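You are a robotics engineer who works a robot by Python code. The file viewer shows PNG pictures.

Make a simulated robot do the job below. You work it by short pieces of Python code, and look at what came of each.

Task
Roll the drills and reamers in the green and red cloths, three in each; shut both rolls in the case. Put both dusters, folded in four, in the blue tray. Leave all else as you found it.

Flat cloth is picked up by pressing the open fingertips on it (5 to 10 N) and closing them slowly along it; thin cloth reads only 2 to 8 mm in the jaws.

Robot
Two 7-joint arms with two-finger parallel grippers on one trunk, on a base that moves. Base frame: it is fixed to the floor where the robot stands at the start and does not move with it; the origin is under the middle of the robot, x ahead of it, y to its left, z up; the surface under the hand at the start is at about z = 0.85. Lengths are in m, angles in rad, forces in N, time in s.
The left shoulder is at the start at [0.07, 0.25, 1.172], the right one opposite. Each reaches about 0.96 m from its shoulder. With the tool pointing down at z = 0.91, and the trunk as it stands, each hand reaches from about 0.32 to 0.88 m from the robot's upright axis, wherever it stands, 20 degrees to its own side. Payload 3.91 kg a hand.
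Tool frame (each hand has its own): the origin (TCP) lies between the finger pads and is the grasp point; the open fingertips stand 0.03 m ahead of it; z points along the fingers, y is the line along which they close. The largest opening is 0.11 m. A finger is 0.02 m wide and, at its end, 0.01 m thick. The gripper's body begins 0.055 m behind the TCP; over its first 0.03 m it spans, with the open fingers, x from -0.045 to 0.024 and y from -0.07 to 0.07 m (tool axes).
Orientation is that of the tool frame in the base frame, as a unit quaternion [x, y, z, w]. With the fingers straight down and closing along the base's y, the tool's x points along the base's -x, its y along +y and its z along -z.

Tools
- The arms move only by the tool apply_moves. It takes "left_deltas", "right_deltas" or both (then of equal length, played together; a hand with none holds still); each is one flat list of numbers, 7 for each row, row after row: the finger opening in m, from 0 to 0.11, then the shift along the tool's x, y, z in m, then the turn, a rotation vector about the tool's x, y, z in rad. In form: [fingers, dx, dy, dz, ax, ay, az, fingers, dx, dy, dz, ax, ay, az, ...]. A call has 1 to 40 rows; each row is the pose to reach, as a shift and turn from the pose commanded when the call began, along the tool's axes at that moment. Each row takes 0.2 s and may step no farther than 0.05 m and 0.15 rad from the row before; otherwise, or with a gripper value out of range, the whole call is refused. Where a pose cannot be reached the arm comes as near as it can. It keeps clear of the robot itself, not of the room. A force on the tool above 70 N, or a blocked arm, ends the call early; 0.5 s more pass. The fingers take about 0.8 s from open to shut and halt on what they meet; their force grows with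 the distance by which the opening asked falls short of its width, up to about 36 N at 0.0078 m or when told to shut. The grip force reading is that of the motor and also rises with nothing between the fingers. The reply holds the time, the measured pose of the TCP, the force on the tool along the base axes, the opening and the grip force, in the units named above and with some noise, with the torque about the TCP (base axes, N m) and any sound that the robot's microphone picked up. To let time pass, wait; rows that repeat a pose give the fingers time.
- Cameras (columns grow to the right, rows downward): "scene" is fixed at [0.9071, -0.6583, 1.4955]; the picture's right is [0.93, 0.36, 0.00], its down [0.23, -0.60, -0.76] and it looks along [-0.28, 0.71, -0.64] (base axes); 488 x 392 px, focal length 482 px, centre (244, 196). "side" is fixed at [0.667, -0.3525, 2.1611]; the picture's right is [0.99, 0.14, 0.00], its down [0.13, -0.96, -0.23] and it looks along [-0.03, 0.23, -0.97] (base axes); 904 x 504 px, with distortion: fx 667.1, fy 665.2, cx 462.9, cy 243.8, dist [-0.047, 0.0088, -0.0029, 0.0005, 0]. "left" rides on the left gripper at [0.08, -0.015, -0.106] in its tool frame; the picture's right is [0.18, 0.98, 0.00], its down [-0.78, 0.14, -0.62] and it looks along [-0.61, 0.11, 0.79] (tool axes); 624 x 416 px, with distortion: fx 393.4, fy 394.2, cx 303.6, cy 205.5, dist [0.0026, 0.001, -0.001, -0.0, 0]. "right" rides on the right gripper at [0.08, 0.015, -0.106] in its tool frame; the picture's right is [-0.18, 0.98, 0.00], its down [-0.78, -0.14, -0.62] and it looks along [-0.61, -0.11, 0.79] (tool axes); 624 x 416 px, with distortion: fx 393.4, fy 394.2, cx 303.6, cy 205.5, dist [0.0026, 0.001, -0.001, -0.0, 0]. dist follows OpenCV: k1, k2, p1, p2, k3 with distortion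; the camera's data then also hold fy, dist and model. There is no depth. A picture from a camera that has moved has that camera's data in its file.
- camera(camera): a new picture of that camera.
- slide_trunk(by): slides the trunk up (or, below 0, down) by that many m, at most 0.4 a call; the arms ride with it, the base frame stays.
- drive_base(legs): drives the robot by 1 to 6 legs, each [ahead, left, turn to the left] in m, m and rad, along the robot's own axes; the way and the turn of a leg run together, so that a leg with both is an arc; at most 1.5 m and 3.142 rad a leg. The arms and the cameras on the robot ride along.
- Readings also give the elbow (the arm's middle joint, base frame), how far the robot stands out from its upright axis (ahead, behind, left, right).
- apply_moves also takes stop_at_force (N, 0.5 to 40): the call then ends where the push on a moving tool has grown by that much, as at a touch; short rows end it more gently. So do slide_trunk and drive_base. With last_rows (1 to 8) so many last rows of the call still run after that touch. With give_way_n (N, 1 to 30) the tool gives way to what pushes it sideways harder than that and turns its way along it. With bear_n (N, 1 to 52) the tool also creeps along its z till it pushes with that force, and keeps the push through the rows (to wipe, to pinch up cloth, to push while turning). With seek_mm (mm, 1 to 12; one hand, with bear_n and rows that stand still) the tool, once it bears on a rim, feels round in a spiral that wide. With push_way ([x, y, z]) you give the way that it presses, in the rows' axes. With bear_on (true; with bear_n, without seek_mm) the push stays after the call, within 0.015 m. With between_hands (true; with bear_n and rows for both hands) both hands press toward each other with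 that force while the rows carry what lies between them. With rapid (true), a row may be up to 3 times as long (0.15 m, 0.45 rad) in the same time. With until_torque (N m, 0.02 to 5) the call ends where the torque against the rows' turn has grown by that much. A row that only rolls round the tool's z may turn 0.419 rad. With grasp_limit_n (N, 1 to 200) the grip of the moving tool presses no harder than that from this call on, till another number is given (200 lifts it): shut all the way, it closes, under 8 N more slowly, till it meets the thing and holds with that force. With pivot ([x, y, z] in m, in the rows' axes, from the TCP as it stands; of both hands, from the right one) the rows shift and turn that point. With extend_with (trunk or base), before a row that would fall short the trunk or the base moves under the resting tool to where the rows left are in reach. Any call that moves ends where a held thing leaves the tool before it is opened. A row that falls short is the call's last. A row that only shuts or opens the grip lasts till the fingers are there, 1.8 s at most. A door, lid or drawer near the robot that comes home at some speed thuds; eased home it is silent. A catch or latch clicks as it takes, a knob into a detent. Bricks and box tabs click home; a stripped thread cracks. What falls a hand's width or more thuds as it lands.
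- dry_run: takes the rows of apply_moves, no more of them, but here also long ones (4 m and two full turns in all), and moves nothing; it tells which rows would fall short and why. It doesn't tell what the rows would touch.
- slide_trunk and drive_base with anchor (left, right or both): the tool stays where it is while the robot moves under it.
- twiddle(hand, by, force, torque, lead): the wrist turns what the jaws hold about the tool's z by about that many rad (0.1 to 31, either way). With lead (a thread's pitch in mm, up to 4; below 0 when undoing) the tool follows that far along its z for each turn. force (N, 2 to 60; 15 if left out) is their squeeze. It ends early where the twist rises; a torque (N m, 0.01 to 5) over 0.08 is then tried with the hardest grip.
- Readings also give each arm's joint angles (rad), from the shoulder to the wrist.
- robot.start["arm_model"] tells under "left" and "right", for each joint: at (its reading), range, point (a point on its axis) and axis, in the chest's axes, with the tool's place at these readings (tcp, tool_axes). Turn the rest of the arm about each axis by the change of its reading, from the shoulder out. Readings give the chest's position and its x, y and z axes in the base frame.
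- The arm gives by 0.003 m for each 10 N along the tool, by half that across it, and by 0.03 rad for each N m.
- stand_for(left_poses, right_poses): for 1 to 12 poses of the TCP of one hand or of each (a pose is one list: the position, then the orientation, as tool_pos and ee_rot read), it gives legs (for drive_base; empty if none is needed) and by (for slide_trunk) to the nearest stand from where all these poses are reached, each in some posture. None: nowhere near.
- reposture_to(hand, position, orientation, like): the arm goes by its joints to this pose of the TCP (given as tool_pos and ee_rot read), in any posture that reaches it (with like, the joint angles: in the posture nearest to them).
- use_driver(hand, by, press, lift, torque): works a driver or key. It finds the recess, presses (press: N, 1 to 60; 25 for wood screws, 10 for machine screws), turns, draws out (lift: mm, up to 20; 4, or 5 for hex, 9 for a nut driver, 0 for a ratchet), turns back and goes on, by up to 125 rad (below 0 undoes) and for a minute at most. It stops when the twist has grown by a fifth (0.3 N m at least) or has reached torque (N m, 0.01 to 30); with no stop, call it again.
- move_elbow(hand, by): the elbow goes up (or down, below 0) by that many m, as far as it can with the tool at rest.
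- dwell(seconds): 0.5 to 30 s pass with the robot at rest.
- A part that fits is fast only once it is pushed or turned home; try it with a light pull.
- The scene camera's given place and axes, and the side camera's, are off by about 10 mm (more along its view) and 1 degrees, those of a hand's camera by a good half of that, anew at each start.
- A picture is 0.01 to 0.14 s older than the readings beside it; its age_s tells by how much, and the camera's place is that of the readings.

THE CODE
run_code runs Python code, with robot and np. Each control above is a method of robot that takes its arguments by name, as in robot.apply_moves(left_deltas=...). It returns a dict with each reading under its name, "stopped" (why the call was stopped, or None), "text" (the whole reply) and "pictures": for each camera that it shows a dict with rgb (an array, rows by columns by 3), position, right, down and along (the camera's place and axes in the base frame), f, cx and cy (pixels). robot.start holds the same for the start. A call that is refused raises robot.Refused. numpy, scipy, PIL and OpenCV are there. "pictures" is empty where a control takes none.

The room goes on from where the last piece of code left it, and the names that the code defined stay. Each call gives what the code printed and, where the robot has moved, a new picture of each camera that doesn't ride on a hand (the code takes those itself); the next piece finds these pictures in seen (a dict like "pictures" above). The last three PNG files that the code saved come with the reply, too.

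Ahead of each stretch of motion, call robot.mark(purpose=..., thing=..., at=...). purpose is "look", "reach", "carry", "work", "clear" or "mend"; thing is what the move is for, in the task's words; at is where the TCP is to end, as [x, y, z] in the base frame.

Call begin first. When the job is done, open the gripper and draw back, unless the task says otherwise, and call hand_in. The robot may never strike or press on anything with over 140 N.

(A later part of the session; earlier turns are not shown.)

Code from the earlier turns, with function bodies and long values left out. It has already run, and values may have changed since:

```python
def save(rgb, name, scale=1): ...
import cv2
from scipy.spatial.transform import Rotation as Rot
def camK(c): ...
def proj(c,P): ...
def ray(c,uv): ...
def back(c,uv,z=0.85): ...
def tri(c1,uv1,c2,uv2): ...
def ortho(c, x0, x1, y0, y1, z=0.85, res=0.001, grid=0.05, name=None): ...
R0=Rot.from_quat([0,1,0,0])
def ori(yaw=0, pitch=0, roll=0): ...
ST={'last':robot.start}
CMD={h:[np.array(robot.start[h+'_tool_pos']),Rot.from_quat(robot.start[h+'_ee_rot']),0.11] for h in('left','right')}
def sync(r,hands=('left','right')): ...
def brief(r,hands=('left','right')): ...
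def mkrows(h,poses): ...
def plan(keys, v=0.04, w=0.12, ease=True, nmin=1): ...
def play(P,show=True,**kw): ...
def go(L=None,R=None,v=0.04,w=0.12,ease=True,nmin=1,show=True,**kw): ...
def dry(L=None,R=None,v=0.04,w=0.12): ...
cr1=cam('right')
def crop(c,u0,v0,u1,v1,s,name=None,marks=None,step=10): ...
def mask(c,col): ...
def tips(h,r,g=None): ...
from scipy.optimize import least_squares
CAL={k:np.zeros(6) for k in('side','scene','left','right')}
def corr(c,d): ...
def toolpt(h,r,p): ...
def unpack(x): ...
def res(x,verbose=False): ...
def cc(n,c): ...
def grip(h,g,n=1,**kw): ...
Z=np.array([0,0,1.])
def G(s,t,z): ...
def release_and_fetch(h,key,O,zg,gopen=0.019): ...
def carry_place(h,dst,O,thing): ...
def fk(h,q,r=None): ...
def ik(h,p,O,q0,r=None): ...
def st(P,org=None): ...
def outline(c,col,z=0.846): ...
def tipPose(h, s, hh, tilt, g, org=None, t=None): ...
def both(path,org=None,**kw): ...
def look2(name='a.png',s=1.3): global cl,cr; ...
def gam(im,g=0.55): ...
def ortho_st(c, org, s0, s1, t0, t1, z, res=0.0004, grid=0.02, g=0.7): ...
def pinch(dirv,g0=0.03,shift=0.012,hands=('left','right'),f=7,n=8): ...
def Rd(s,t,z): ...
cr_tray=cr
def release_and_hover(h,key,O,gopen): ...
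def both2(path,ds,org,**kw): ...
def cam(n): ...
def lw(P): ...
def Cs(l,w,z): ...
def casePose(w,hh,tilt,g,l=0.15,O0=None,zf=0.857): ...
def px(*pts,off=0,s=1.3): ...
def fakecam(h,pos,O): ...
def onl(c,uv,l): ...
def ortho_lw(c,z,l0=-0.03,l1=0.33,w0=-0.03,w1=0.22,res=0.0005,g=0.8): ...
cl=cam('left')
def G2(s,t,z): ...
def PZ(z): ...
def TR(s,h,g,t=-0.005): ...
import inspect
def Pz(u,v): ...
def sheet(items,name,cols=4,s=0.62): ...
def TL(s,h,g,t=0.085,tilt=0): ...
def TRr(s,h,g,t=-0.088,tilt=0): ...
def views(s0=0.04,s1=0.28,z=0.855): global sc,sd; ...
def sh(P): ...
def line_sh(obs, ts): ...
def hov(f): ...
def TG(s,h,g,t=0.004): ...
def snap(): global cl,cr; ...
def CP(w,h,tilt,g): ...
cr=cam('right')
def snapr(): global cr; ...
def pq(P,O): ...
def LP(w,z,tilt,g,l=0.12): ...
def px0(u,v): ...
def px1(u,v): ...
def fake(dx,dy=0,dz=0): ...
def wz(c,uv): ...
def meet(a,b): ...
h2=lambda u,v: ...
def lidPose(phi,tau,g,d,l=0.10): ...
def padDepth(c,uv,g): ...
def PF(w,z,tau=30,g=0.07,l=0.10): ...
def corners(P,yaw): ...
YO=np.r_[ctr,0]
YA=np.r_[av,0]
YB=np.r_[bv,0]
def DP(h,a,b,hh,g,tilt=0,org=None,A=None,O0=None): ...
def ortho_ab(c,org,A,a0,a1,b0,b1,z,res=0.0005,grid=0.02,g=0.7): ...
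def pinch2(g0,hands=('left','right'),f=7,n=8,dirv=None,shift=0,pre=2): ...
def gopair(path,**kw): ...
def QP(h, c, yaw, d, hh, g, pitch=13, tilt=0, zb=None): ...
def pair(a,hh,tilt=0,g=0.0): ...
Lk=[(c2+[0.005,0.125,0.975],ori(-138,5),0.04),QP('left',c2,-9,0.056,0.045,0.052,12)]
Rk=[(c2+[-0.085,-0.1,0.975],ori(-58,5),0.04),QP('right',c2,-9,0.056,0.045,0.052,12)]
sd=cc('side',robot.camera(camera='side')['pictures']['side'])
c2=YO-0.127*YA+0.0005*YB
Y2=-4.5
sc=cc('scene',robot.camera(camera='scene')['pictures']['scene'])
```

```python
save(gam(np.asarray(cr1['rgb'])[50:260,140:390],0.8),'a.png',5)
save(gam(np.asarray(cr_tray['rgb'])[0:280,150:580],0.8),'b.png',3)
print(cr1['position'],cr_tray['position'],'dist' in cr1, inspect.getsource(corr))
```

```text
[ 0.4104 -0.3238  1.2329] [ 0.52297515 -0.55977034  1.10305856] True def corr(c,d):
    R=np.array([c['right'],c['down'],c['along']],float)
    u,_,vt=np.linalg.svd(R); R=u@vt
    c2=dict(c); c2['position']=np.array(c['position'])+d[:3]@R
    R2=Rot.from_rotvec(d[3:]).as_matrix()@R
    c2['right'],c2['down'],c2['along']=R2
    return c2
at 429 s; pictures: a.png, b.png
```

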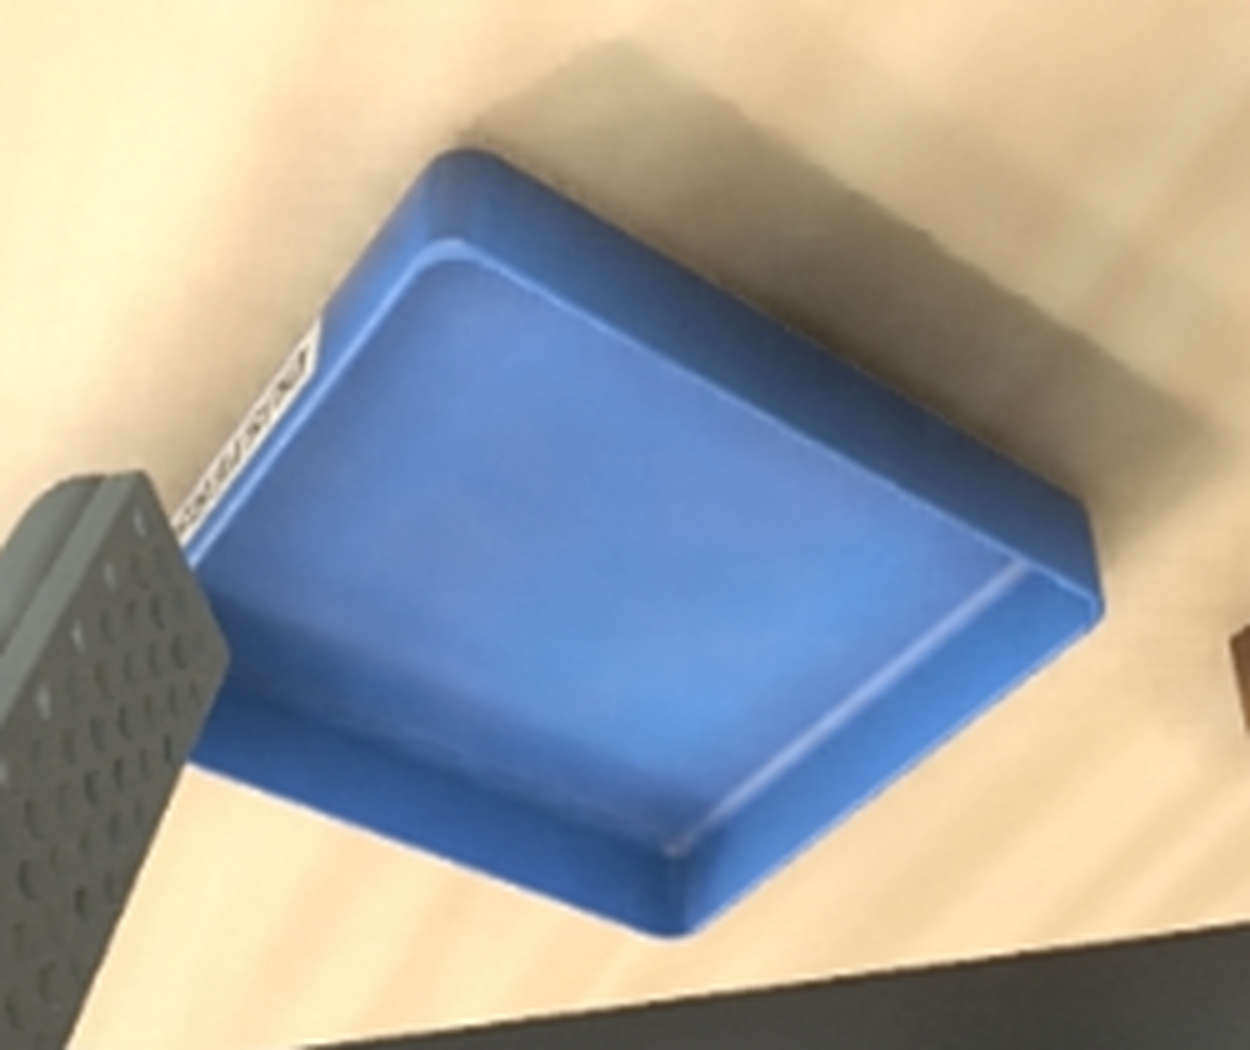

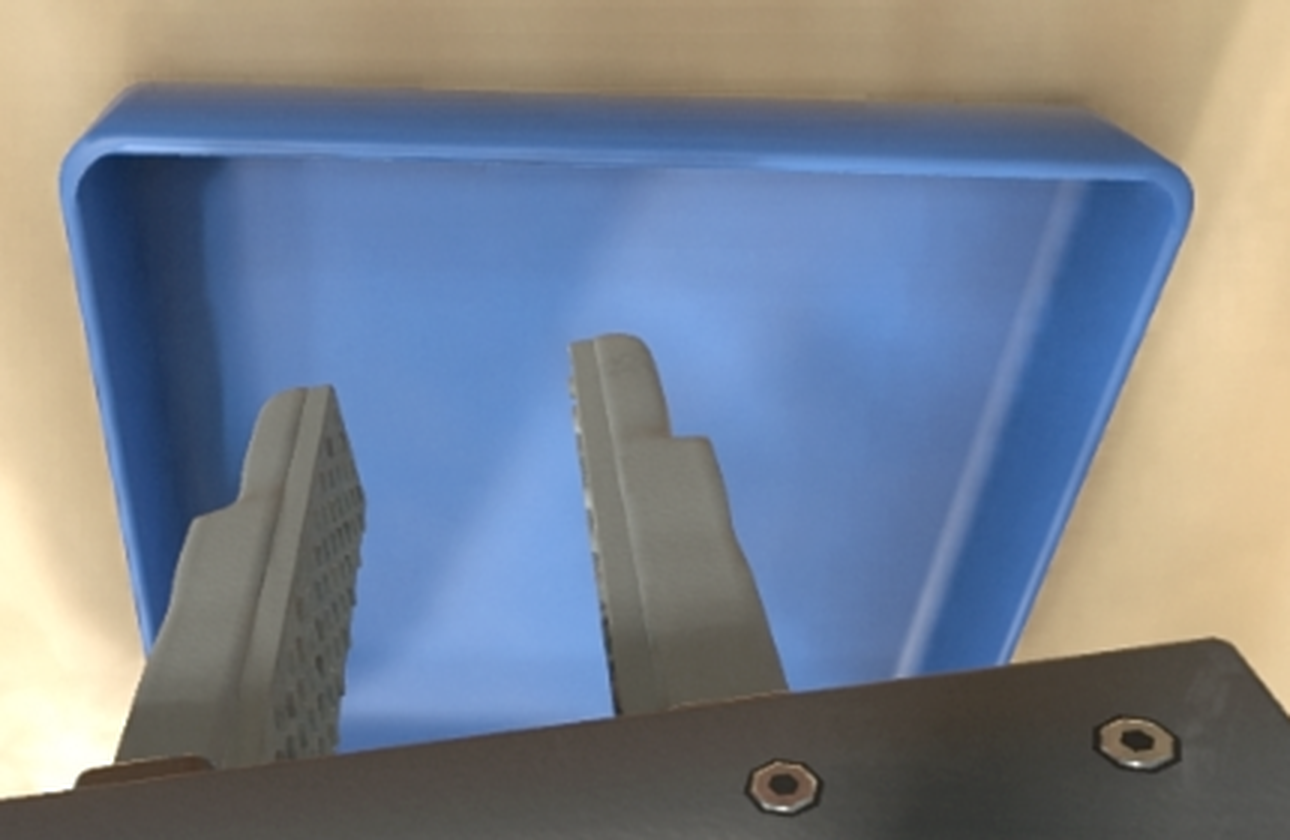

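```python
p1=lambda u,v:(140+u/5,50+v/5); p2=lambda u,v:(150+u/3,v/3)
c1c=cc('right',cr1) if 'right' in CAL else cr1
print(list(CAL))
obs=[(c1c,'L',[p1(520,272),p1(760,405),p1(1040,568)]),(c1c,'F',[p1(1060,650),p1(900,777),p1(730,912)]),(c1c,'R',[p1(200,764),p1(400,838),p1(630,930)]),(c1c,'N',[p1(385,290),p1(300,400),p1(205,535)]),
     (cr_tray,'L',[p2(160,140),p2(600,153),p2(1100,166)]),(cr_tray,'F',[p2(1180,262),p2(1100,455),p2(1020,645)]),(cr_tray,'N',[p2(70,260),p2(105,440),p2(140,630)])]
def res(x):
    cx,cy,yaw,ha,hb,z=x; a=np.array([np.cos(yaw),np.sin(yaw)]); b=np.array([-a[1],a[0]]); o=[]
    for c,k,pts in obs:
        P=back(c,pts,z)[:,:2]-[cx,cy]
        o+=list({'F':P@a-ha,'N':P@a+ha,'L':P@b-hb,'R':P@b+hb}[k])
    return np.array(o)
s=least_squares(res,[0.5,-0.72,-0.3,0.1,0.1,0.89]); print(s.x,np.degrees(s.x[2]),np.round(s.fun*1000,1))
cx,cy,yaw,ha,hb,zr=s.x; TA=np.array([np.cos(yaw),np.sin(yaw),0]); TB=np.cross(Z,TA); TC=np.array([cx,cy,0])
for c,pts in ((cr_tray,[p2(200,86),p2(1000,106)]),(c1c,[p1(560,190),p1(1000,445)])):
    P=back(c,pts,0.846)-TC; print('foot',P@TA,P@TB)
for pts in ([p2(1070,200),p2(915,650)],[p2(200,200),p2(215,480)]):
    P=back(cr_tray,pts,0.850)-TC; print('floor',P@TA,P@TB)
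```

```text
['side', 'scene', 'left', 'right']
[ 0.50315864 -0.72715303 -0.32247425  0.10512932  0.10180496  0.88404779] -18.476413642972453 [ 1.3  1.8  0.3 -1.1  0.   1.4  0.5  1.1 -1.6  0.5  0.1  1.4 -1.2 -1.2
 -1.1 -0.  -0.  -0.3 -1.1 -0.6 -0.3]
foot [-0.08575478  0.07887842] [0.10029638 0.10095447]
foot [-0.07387818  0.06566823] [0.10233287 0.10411433]
floor [0.09788979 0.09782083] [ 0.08356853 -0.04049799]
floor [-0.08742268 -0.09118898] [0.07849589 0.00913456]
at 429 s; pictures: none, as the robot has not moved
```

```python
def fakeB(x,y,th):
    r=dict(ST['last']); x0,y0,h0=r['robot x, y, heading']; Rz=Rot.from_euler('z',th-h0).as_matrix()
    r['chest position']=list(Rz@(np.array(r['chest position'])-[x0,y0,0])+[x,y,0]); r['chest axes']=(np.array(r['chest axes'])@Rz.T).tolist(); return r
TY=np.degrees(yaw)
def TP(h,b,hh,tilt,g=0,a=0.0,d=0.046,zb=0.852): return QP(h,TC+a*TA+b*TB,TY,d,hh,g,12,tilt,zb=zb)
q={h:np.array(ST['last'][h+'_joint angles']) for h in('left','right')}
for th in (-30,-40,-50):
    rb=fakeB(0.168,-0.303,np.radians(th))
    for b,hh,tl in ((0.07,0.13,0),(-0.047,0.012,20),(-0.07,0.13,0),(0.047,0.012,-20)):
        s=''
        for h in q:
            P,O,_=TP(h,b,hh,tl); qq,e=ik(h,P,O,q[h],rb); s+=' %s e%.2f %s'%(h[0],e,np.round(qq,2).tolist())
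        print(th,b,s)
```

```text
-30 0.07  l e0.00 [1.48, 0.02, -1.38, 1.37, 1.65, -1.74, -1.58] r e0.00 [1.64, 0.78, -1.56, 2.33, -1.69, 1.54, -1.8]
-30 -0.047  l e0.37 [1.39, -0.4, -1.57, 0.74, 1.53, -1.75, -1.73] r e0.00 [1.38, 1.25, -1.67, 2.19, -1.67, 0.99, -2.39]
-30 -0.07  l e0.00 [1.53, -0.4, -1.38, 0.75, 1.59, -1.73, -1.78] r e0.00 [1.63, 1.17, -1.55, 2.28, -1.67, 1.48, -2.22]
-30 0.047  l e0.00 [1.2, 0.14, -1.36, 1.48, 1.43, -1.36, -1.71] r e0.00 [1.64, 0.56, -1.98, 2.26, -1.99, 1.59, -1.63]
-40 0.07  l e0.00 [1.47, 0.26, -1.37, 1.55, 1.67, -1.72, -1.46] r e0.00 [1.63, 0.57, -1.55, 2.19, -1.7, 1.52, -1.89]
-40 -0.047  l e0.00 [1.37, -0.31, -1.52, 0.68, 1.51, -1.87, -1.72] r e0.00 [1.35, 0.98, -1.59, 2.07, -1.65, 1.06, -2.43]
-40 -0.07  l e0.00 [1.5, -0.12, -1.37, 1.03, 1.61, -1.72, -1.6] r e0.00 [1.62, 0.91, -1.55, 2.15, -1.67, 1.47, -2.26]
-40 0.047  l e0.00 [1.17, 0.37, -1.32, 1.65, 1.41, -1.35, -1.6] r e0.00 [1.64, 0.37, -1.95, 2.13, -1.97, 1.55, -1.73]
-50 0.07  l e0.00 [1.45, 0.5, -1.35, 1.72, 1.7, -1.7, -1.36] r e0.00 [1.62, 0.36, -1.54, 2.06, -1.7, 1.5, -1.99]
-50 -0.047  l e0.00 [1.36, -0.0, -1.5, 0.99, 1.57, -1.86, -1.53] r e0.00 [1.32, 0.73, -1.54, 1.93, -1.64, 1.13, -2.5]
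-50 -0.07  l e0.00 [1.48, 0.15, -1.36, 1.26, 1.63, -1.71, -1.46] r e0.00 [1.61, 0.66, -1.54, 2.01, -1.67, 1.46, -2.33]
-50 0.047  l e0.00 [1.13, 0.6, -1.28, 1.81, 1.4, -1.31, -1.51] r e0.00 [1.64, 0.18, -1.92, 2.01, -1.96, 1.52, -1.84]
at 429 s; pictures: none, as the robot has not moved
```

```python
def rotAbout(pose,th,c):
    R_=Rot.from_euler('z',th,degrees=True); c=np.r_[c[:2],0]
    return (c+R_.apply(pose[0]-c),R_*pose[1],pose[2])
BC=np.array(ST['last']['robot x, y, heading'][:2])
pre={h:rotAbout(TP(h,-0.02,0.205,0,d=0.0455),45,BC) for h in('left','right')}
cm=(c2+rotAbout((TC,R0,0),45,BC)[0])/2
def pathTo(h): return [QP(h,c2,Y2,0.0455,0.14,0,12),QP(h,c2*0.8+cm*0.2,Y2+3,0.0455,0.185,0,12),QP(h,cm,11,0.0455,0.205,0,12),pre[h]]
dry(L=pathTo('left'),R=pathTo('right'))
robot.mark(purpose='carry',thing='yellow duster',at=list(TP('left',0.045,0.012,-20)[0]))
r=go(L=pathTo('left'),R=pathTo('right'),v=[0.02,0.02,0.025,0.025])
look2('a.png')
```

```text
12 rows: every row is in reach
t=434.0 stopped=None
 left pos=[0.7604, -0.3601, 1.0847] F=[0.2, -0.3, -0.3] open=0.0024 gf=32.0 q=[1.73, 0.16, -1.54, 1.33, 1.92, -1.65, -1.48]
 right pos=[0.6679, -0.4063, 1.0876] F=[1.0, 1.1, -0.4] open=0.0031 gf=35.8 q=[1.65, 0.65, -1.35, 2.09, -1.56, 1.65, -2.17]
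 left joints allow a turn about the tool's z of: [1.571, -4.887] | right joints allow a turn about the tool's z of: [5.061, -0.698]
at 434 s; pictures: scene, side, a.png
```

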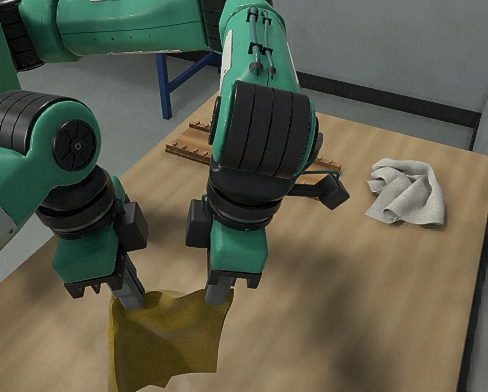

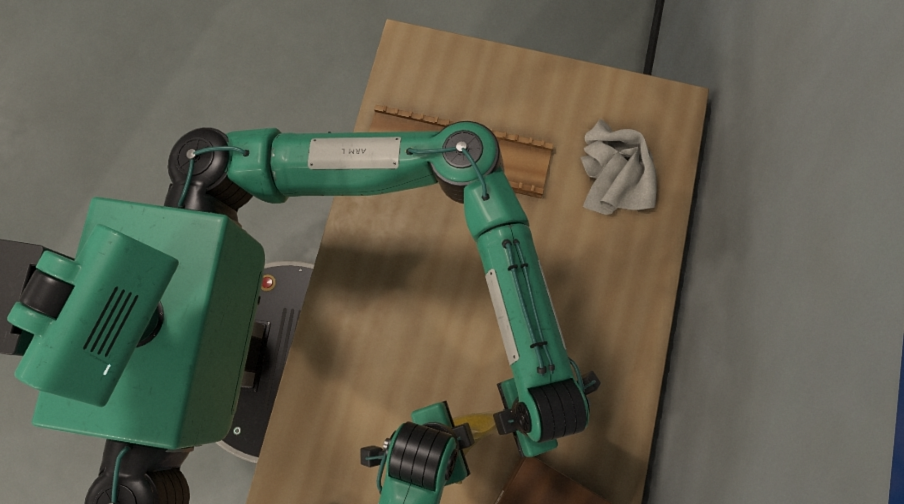

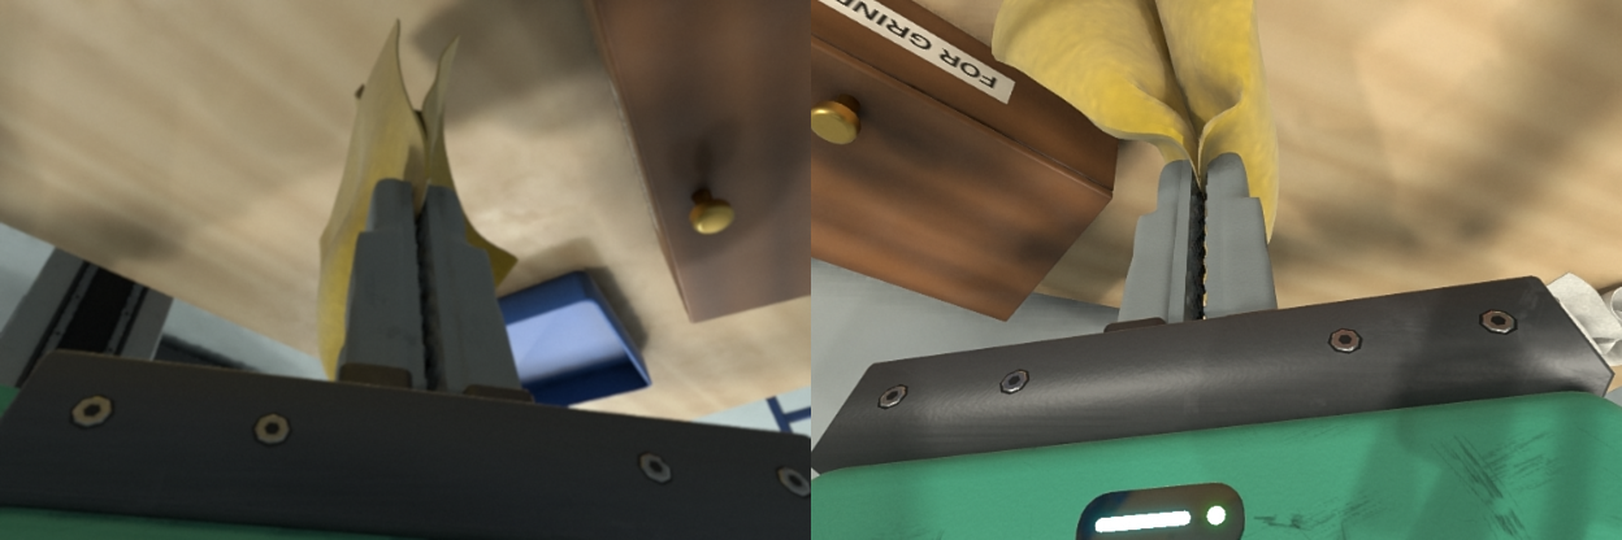

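```python
r=robot.drive_base(legs=[[0,0,-np.radians(45)]]); ST['last']=r; sync(r); brief(r); print(r['robot x, y, heading'])
look2('a.png')
def drawTray(c,z=None):
    im=np.ascontiguousarray(gam(np.asarray(c['rgb']).astype(np.uint8),0.75))
    for sa,sb,ea,eb in((-1,-1,-1,1),(-1,1,1,1),(1,1,1,-1),(1,-1,-1,-1)):
        P=TC+Z*zr+np.linspace(sa,ea,20)[:,None]*ha*TA+np.linspace(sb,eb,20)[:,None]*hb*TB
        for u,v in proj(c,P):
            if abs(u)<2000 and abs(v)<2000: cv2.circle(im,(int(round(u)),int(round(v))),1,(255,0,255),-1)
    return im
save(np.hstack([drawTray(cl),drawTray(cr)]),'a.png',1.4)
for h in('left','right'):
    P=CMD[h][0]+CMD[h][1].apply([0,0,0.03])-TC; print(h,P@TA,P@TB,P[2])
```

```text
t=436.9 stopped=None
 left pos=[0.5384, -0.7679, 1.085] F=[-0.2, -0.3, -0.5] open=0.0024 gf=32.2 q=[1.73, 0.16, -1.54, 1.34, 1.92, -1.65, -1.48]
 right pos=[0.4411, -0.7339, 1.0878] F=[1.3, 0.3, -0.1] open=0.0031 gf=35.7 q=[1.65, 0.65, -1.35, 2.09, -1.56, 1.65, -2.18]
[0.172, -0.3008, -0.805]
left 0.03999339285160964 -0.027422266009711104 1.055678653370323
right -0.050517730393991274 -0.02595725068750073 1.0584486703907932
at 438 s; pictures: scene, side, a.png
```

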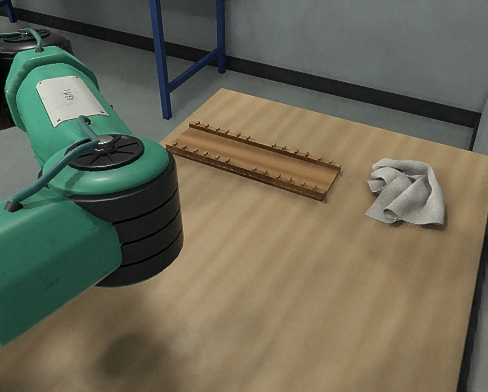

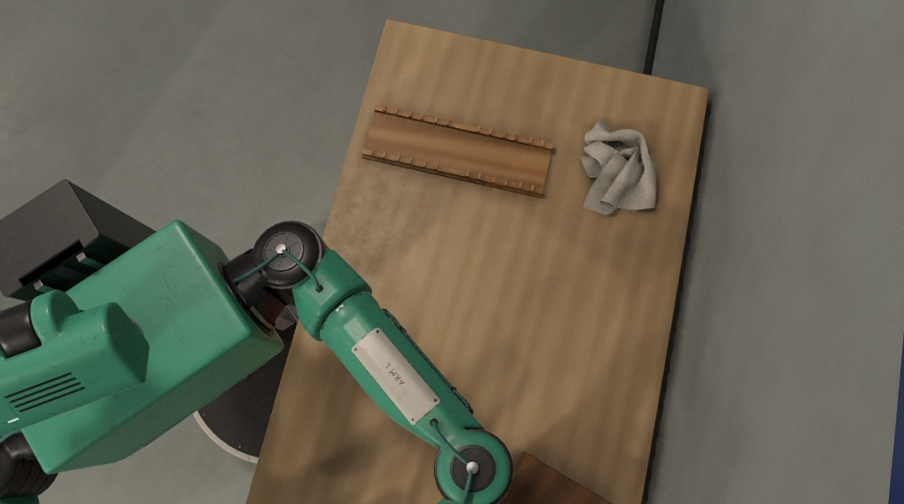

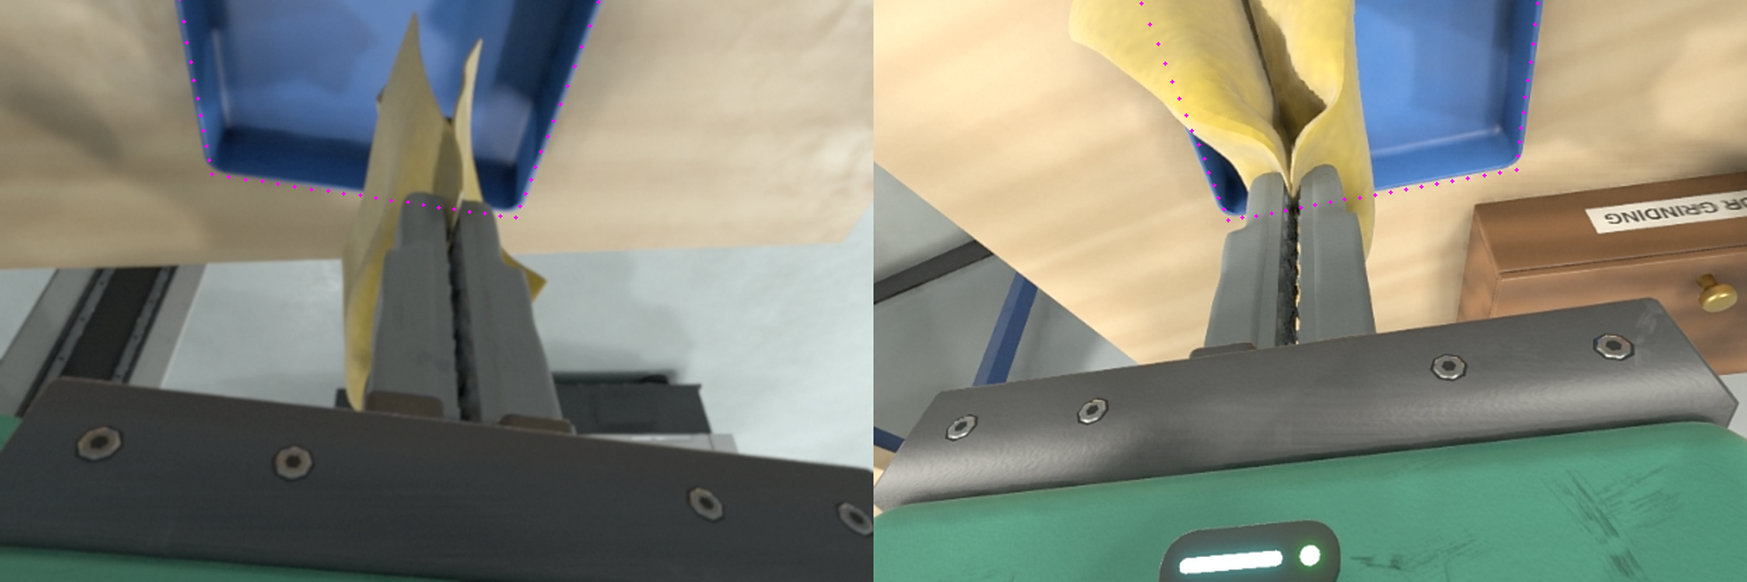

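```python
def goT(path,**kw): return go(L=[TP('left',*p,d=0.0455,a=-0.001) for p in path],R=[TP('right',*p,d=0.0455,a=-0.001) for p in path],**kw)
r=goT([(-0.062,0.17,0),(-0.068,0.135,0),(-0.058,0.114,-2),(-0.034,0.09,-6)],v=[0.015,0.012,0.009,0.011],show=False)
look2('a.png')
r=goT([(0.002,0.053,-13),(0.033,0.023,-18),(0.046,0.012,-20)],v=[0.012,0.012,0.008])
look2('b.png')
```

```text
t=445.0 stopped=None
 left pos=[0.5697, -0.6892, 0.8929] F=[-0.4, -0.7, 3.1] open=0.0024 gf=32.2 q=[1.41, 0.53, -1.63, 1.76, 1.58, -1.09, -1.51]
 right pos=[0.4709, -0.6567, 0.8958] F=[1.8, 0.5, 1.6] open=0.0031 gf=36.6 q=[1.42, 0.31, -1.71, 2.07, -2.09, 1.74, -1.9]
 left joints allow a turn about the tool's z of: [1.396, -4.538] | right joints allow a turn about the tool's z of: [5.061, -1.222]
at 445 s; pictures: scene, side, a.png, b.png
```

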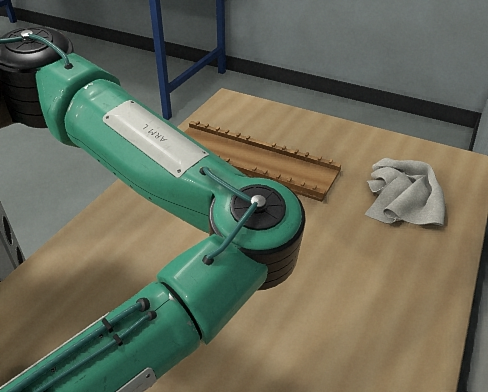

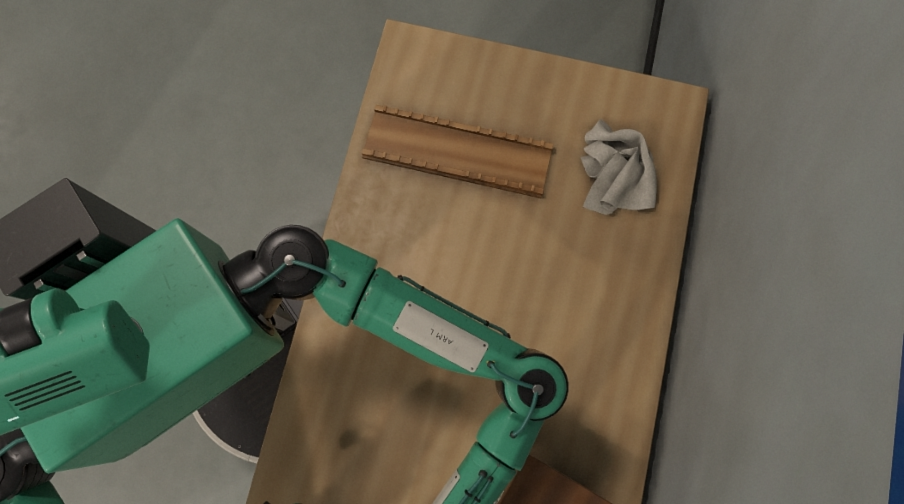

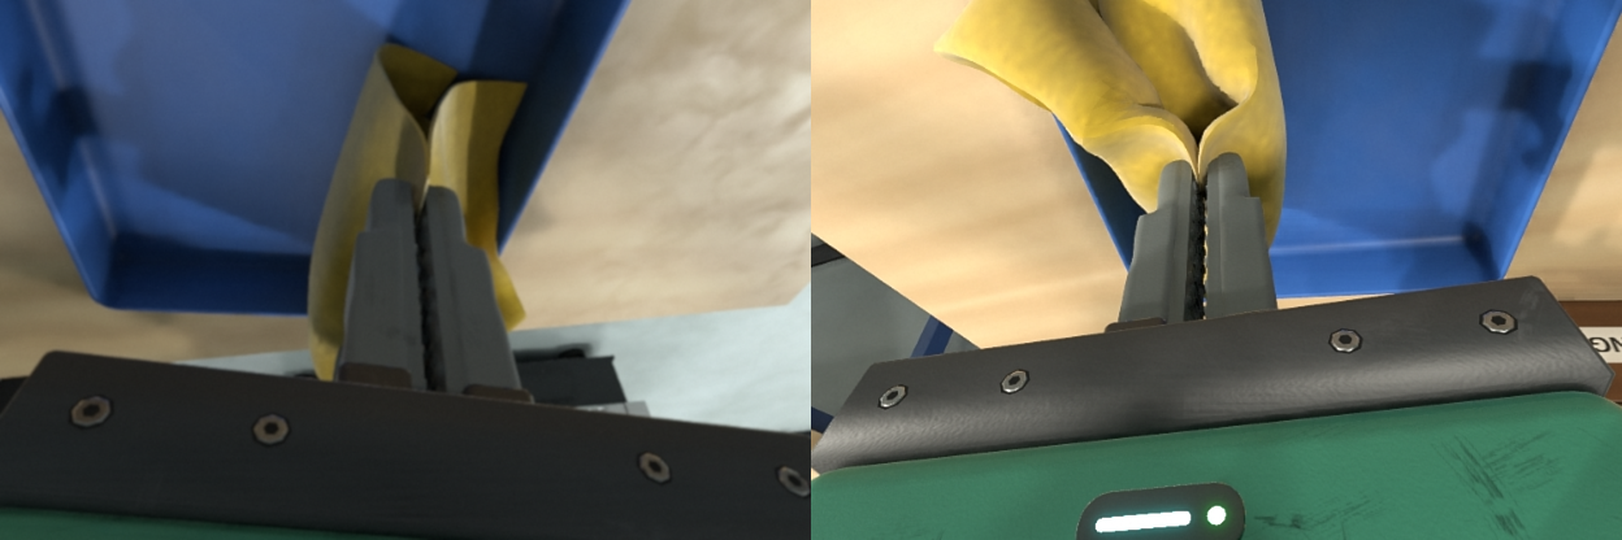

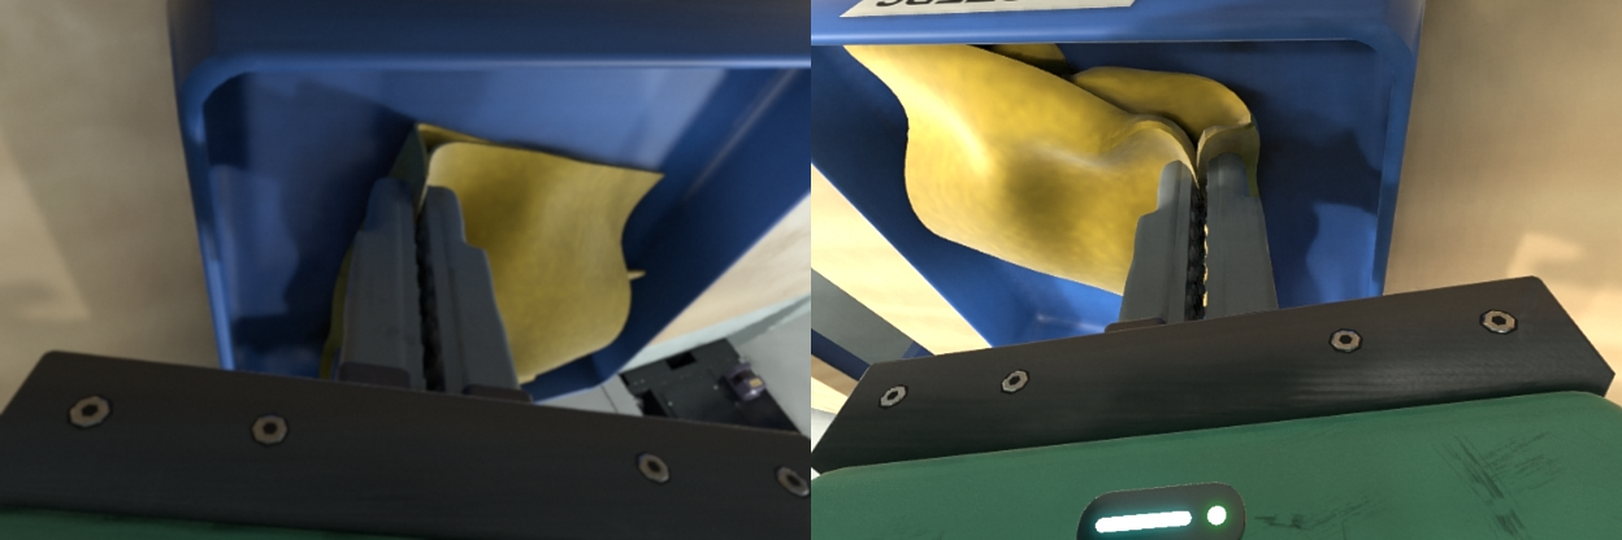

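```python
look2('a.png')
sd=cc('side',robot.camera(camera='side')['pictures']['side']); sc=cc('scene',robot.camera(camera='scene')['pictures']['scene'])
save(sd['rgb'],'b.png',1.5)
ortho(sd,0.3,1.15,-1.05,0.45,z=0.85,res=0.0012,name='c.png')
```

```text
at 445 s; pictures: a.png, b.png, c.png
```

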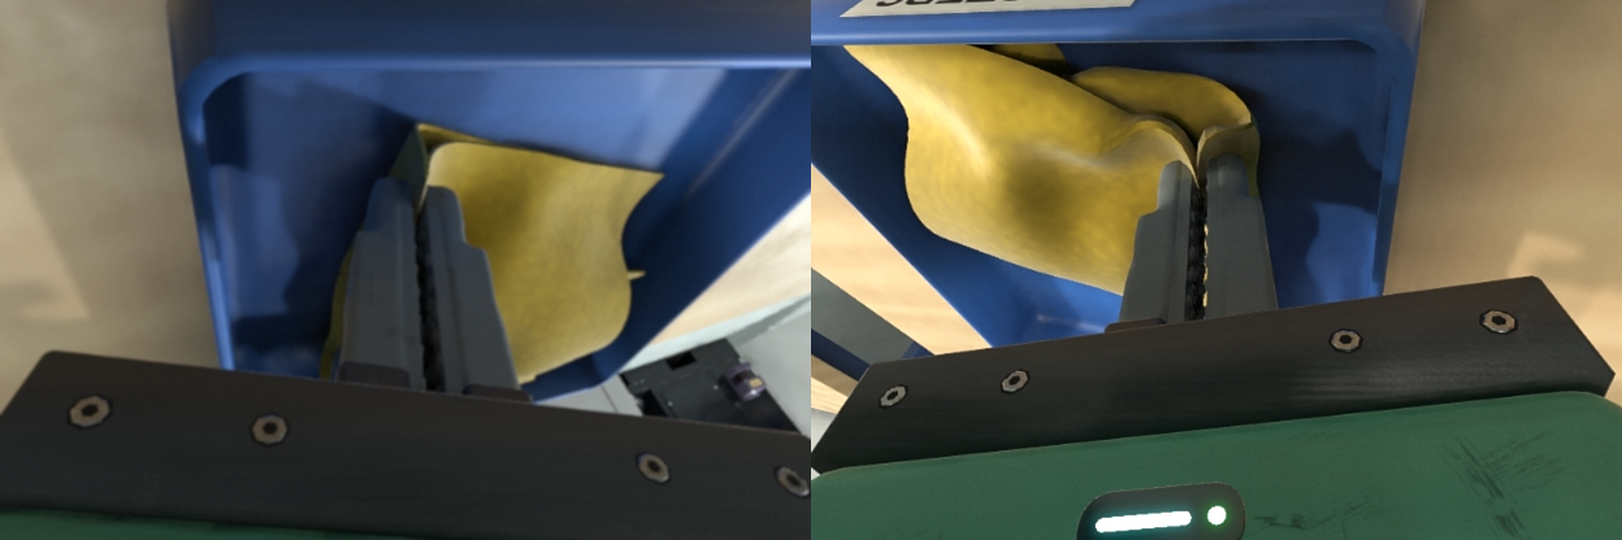

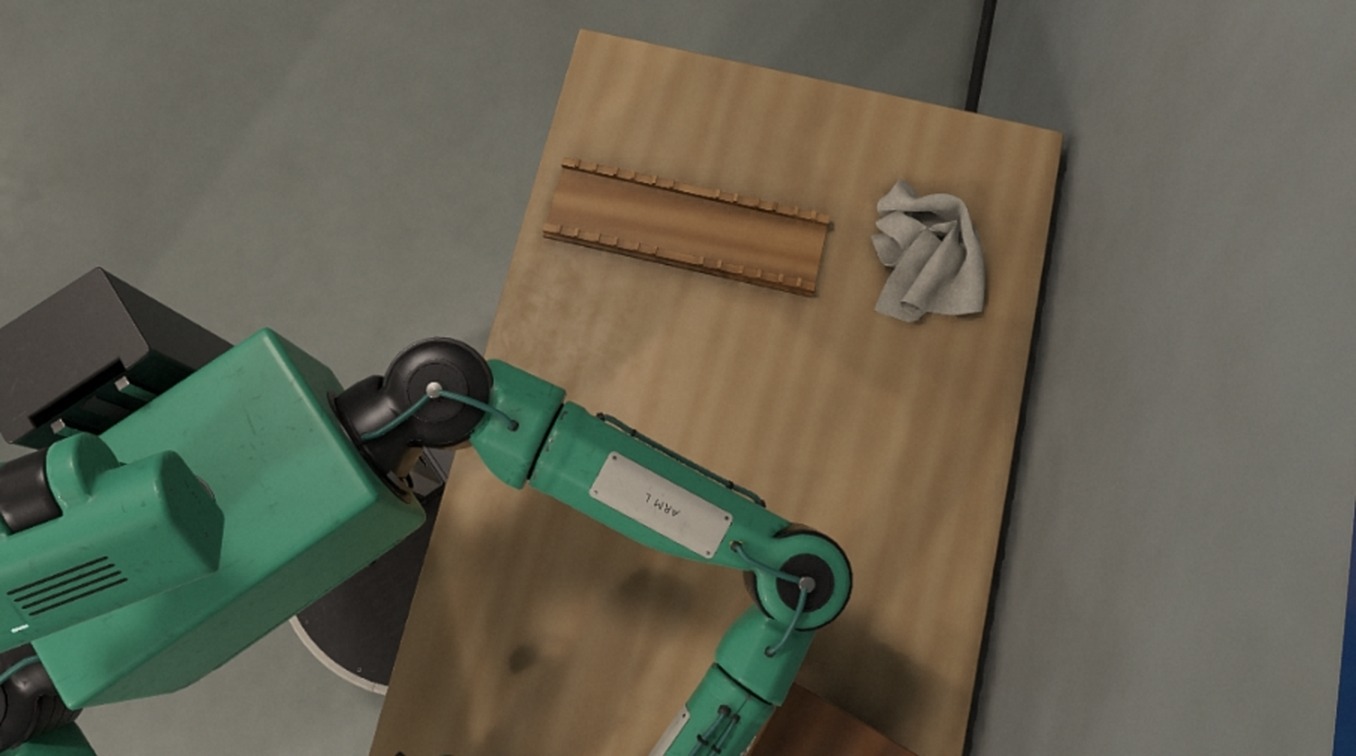

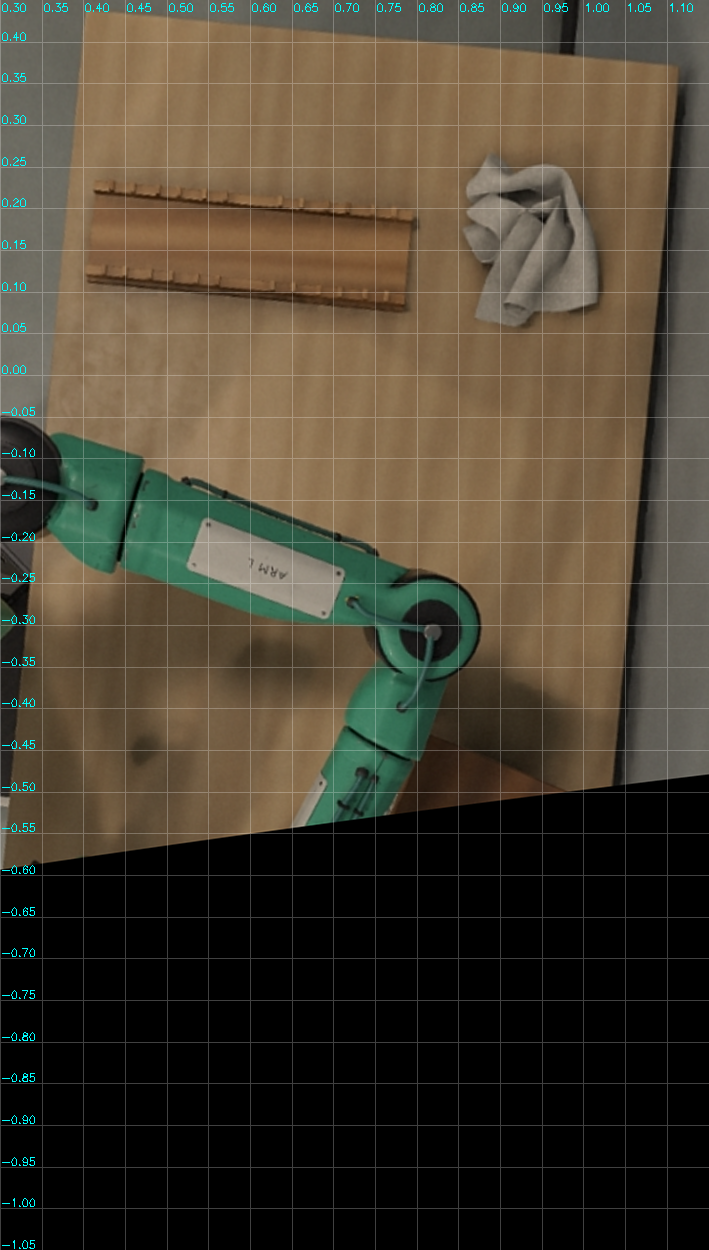

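```python
path=[(0.053,0.017,-20,0.014),(0.068,0.038,-20,0.02),(0.066,0.08,-14,0.02),(0.04,0.135,-5,0.02)]
robot.mark(purpose='clear',thing='yellow duster',at=TP('left',*path[-1])[0].round(3).tolist())
r=goT(path,v=[0.0035,0.01,0.022,0.03])
look2('a.png')
```

```text
t=448.4 stopped=None
 left pos=[0.5652, -0.7034, 1.0158] F=[-0.2, -0.5, 0.0] open=0.0202 gf=0.0 q=[1.65, 0.39, -1.59, 1.63, 1.84, -1.46, -1.44]
 right pos=[0.4654, -0.6712, 1.0192] F=[0.9, 0.2, -0.2] open=0.0205 gf=0.1 q=[1.58, 0.47, -1.47, 2.13, -1.74, 1.65, -2.0]
 left joints allow a turn about the tool's z of: [1.571, -5.061] | right joints allow a turn about the tool's z of: [5.061, -0.873]
at 448 s; pictures: scene, side, a.png
```

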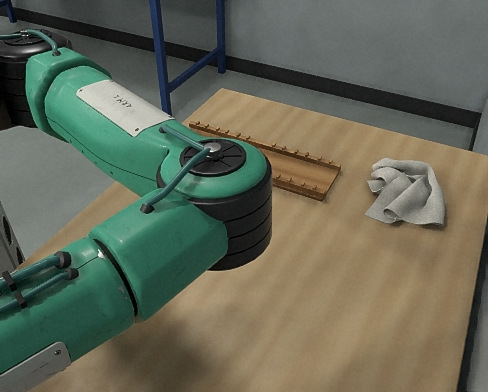

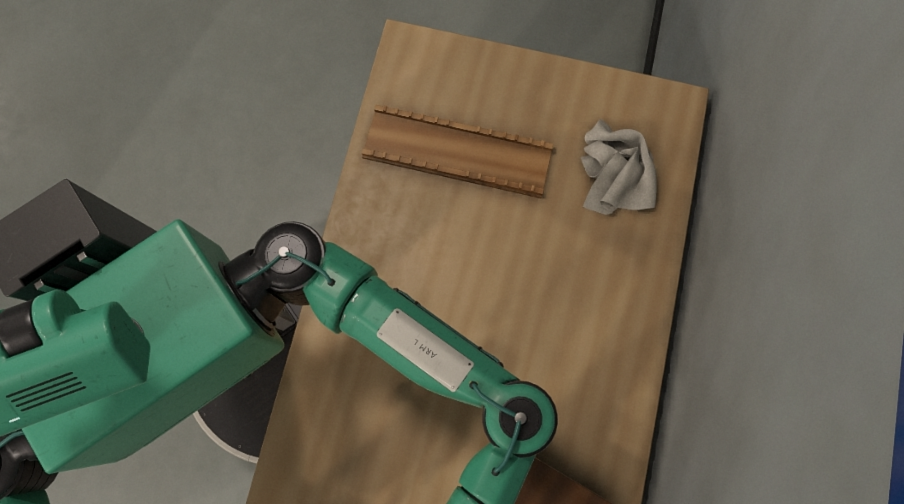

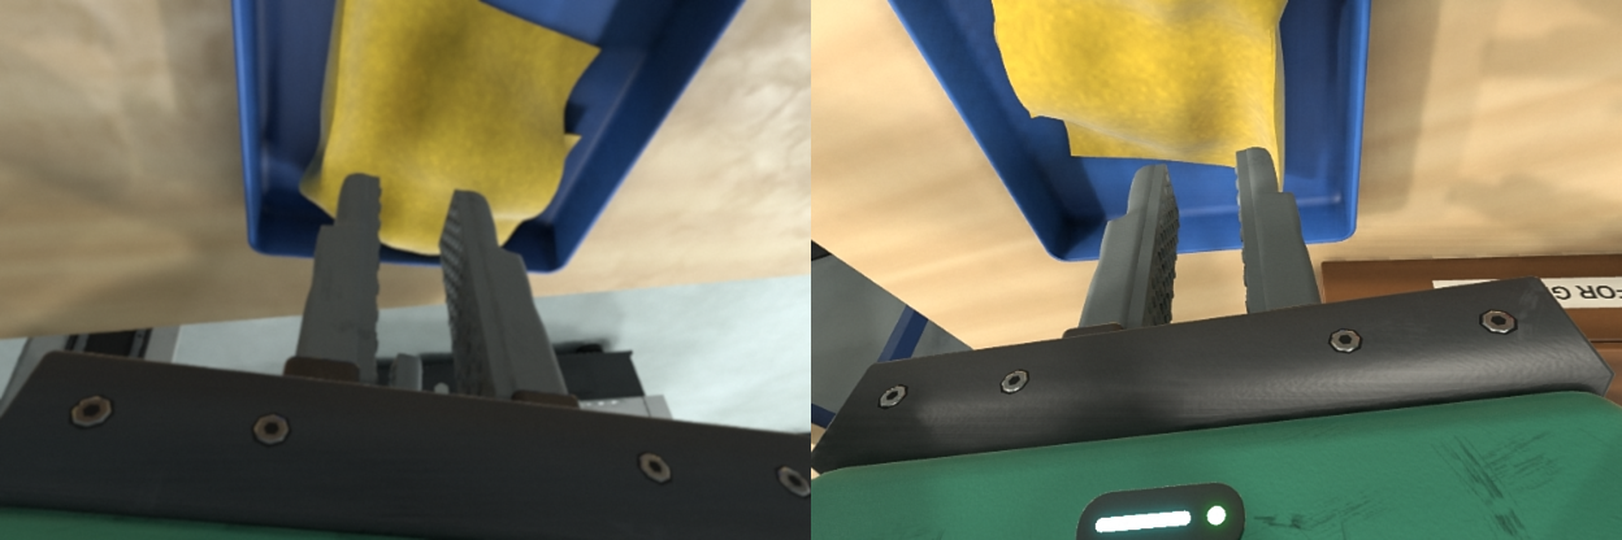

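```python
ims=[]
for z in (0.855,0.875):
    ims.append(np.hstack([ortho_ab(c,np.r_[TC[:2],0],TA,-0.13,0.13,-0.13,0.13,z,0.0005) for c in (cl,cr)]))
save(np.vstack(ims),'a.png')
save(cl['rgb'],'b.png',2); save(cr['rgb'],'c.png',2)
```

```text
at 448 s; pictures: a.png, b.png, c.png
```

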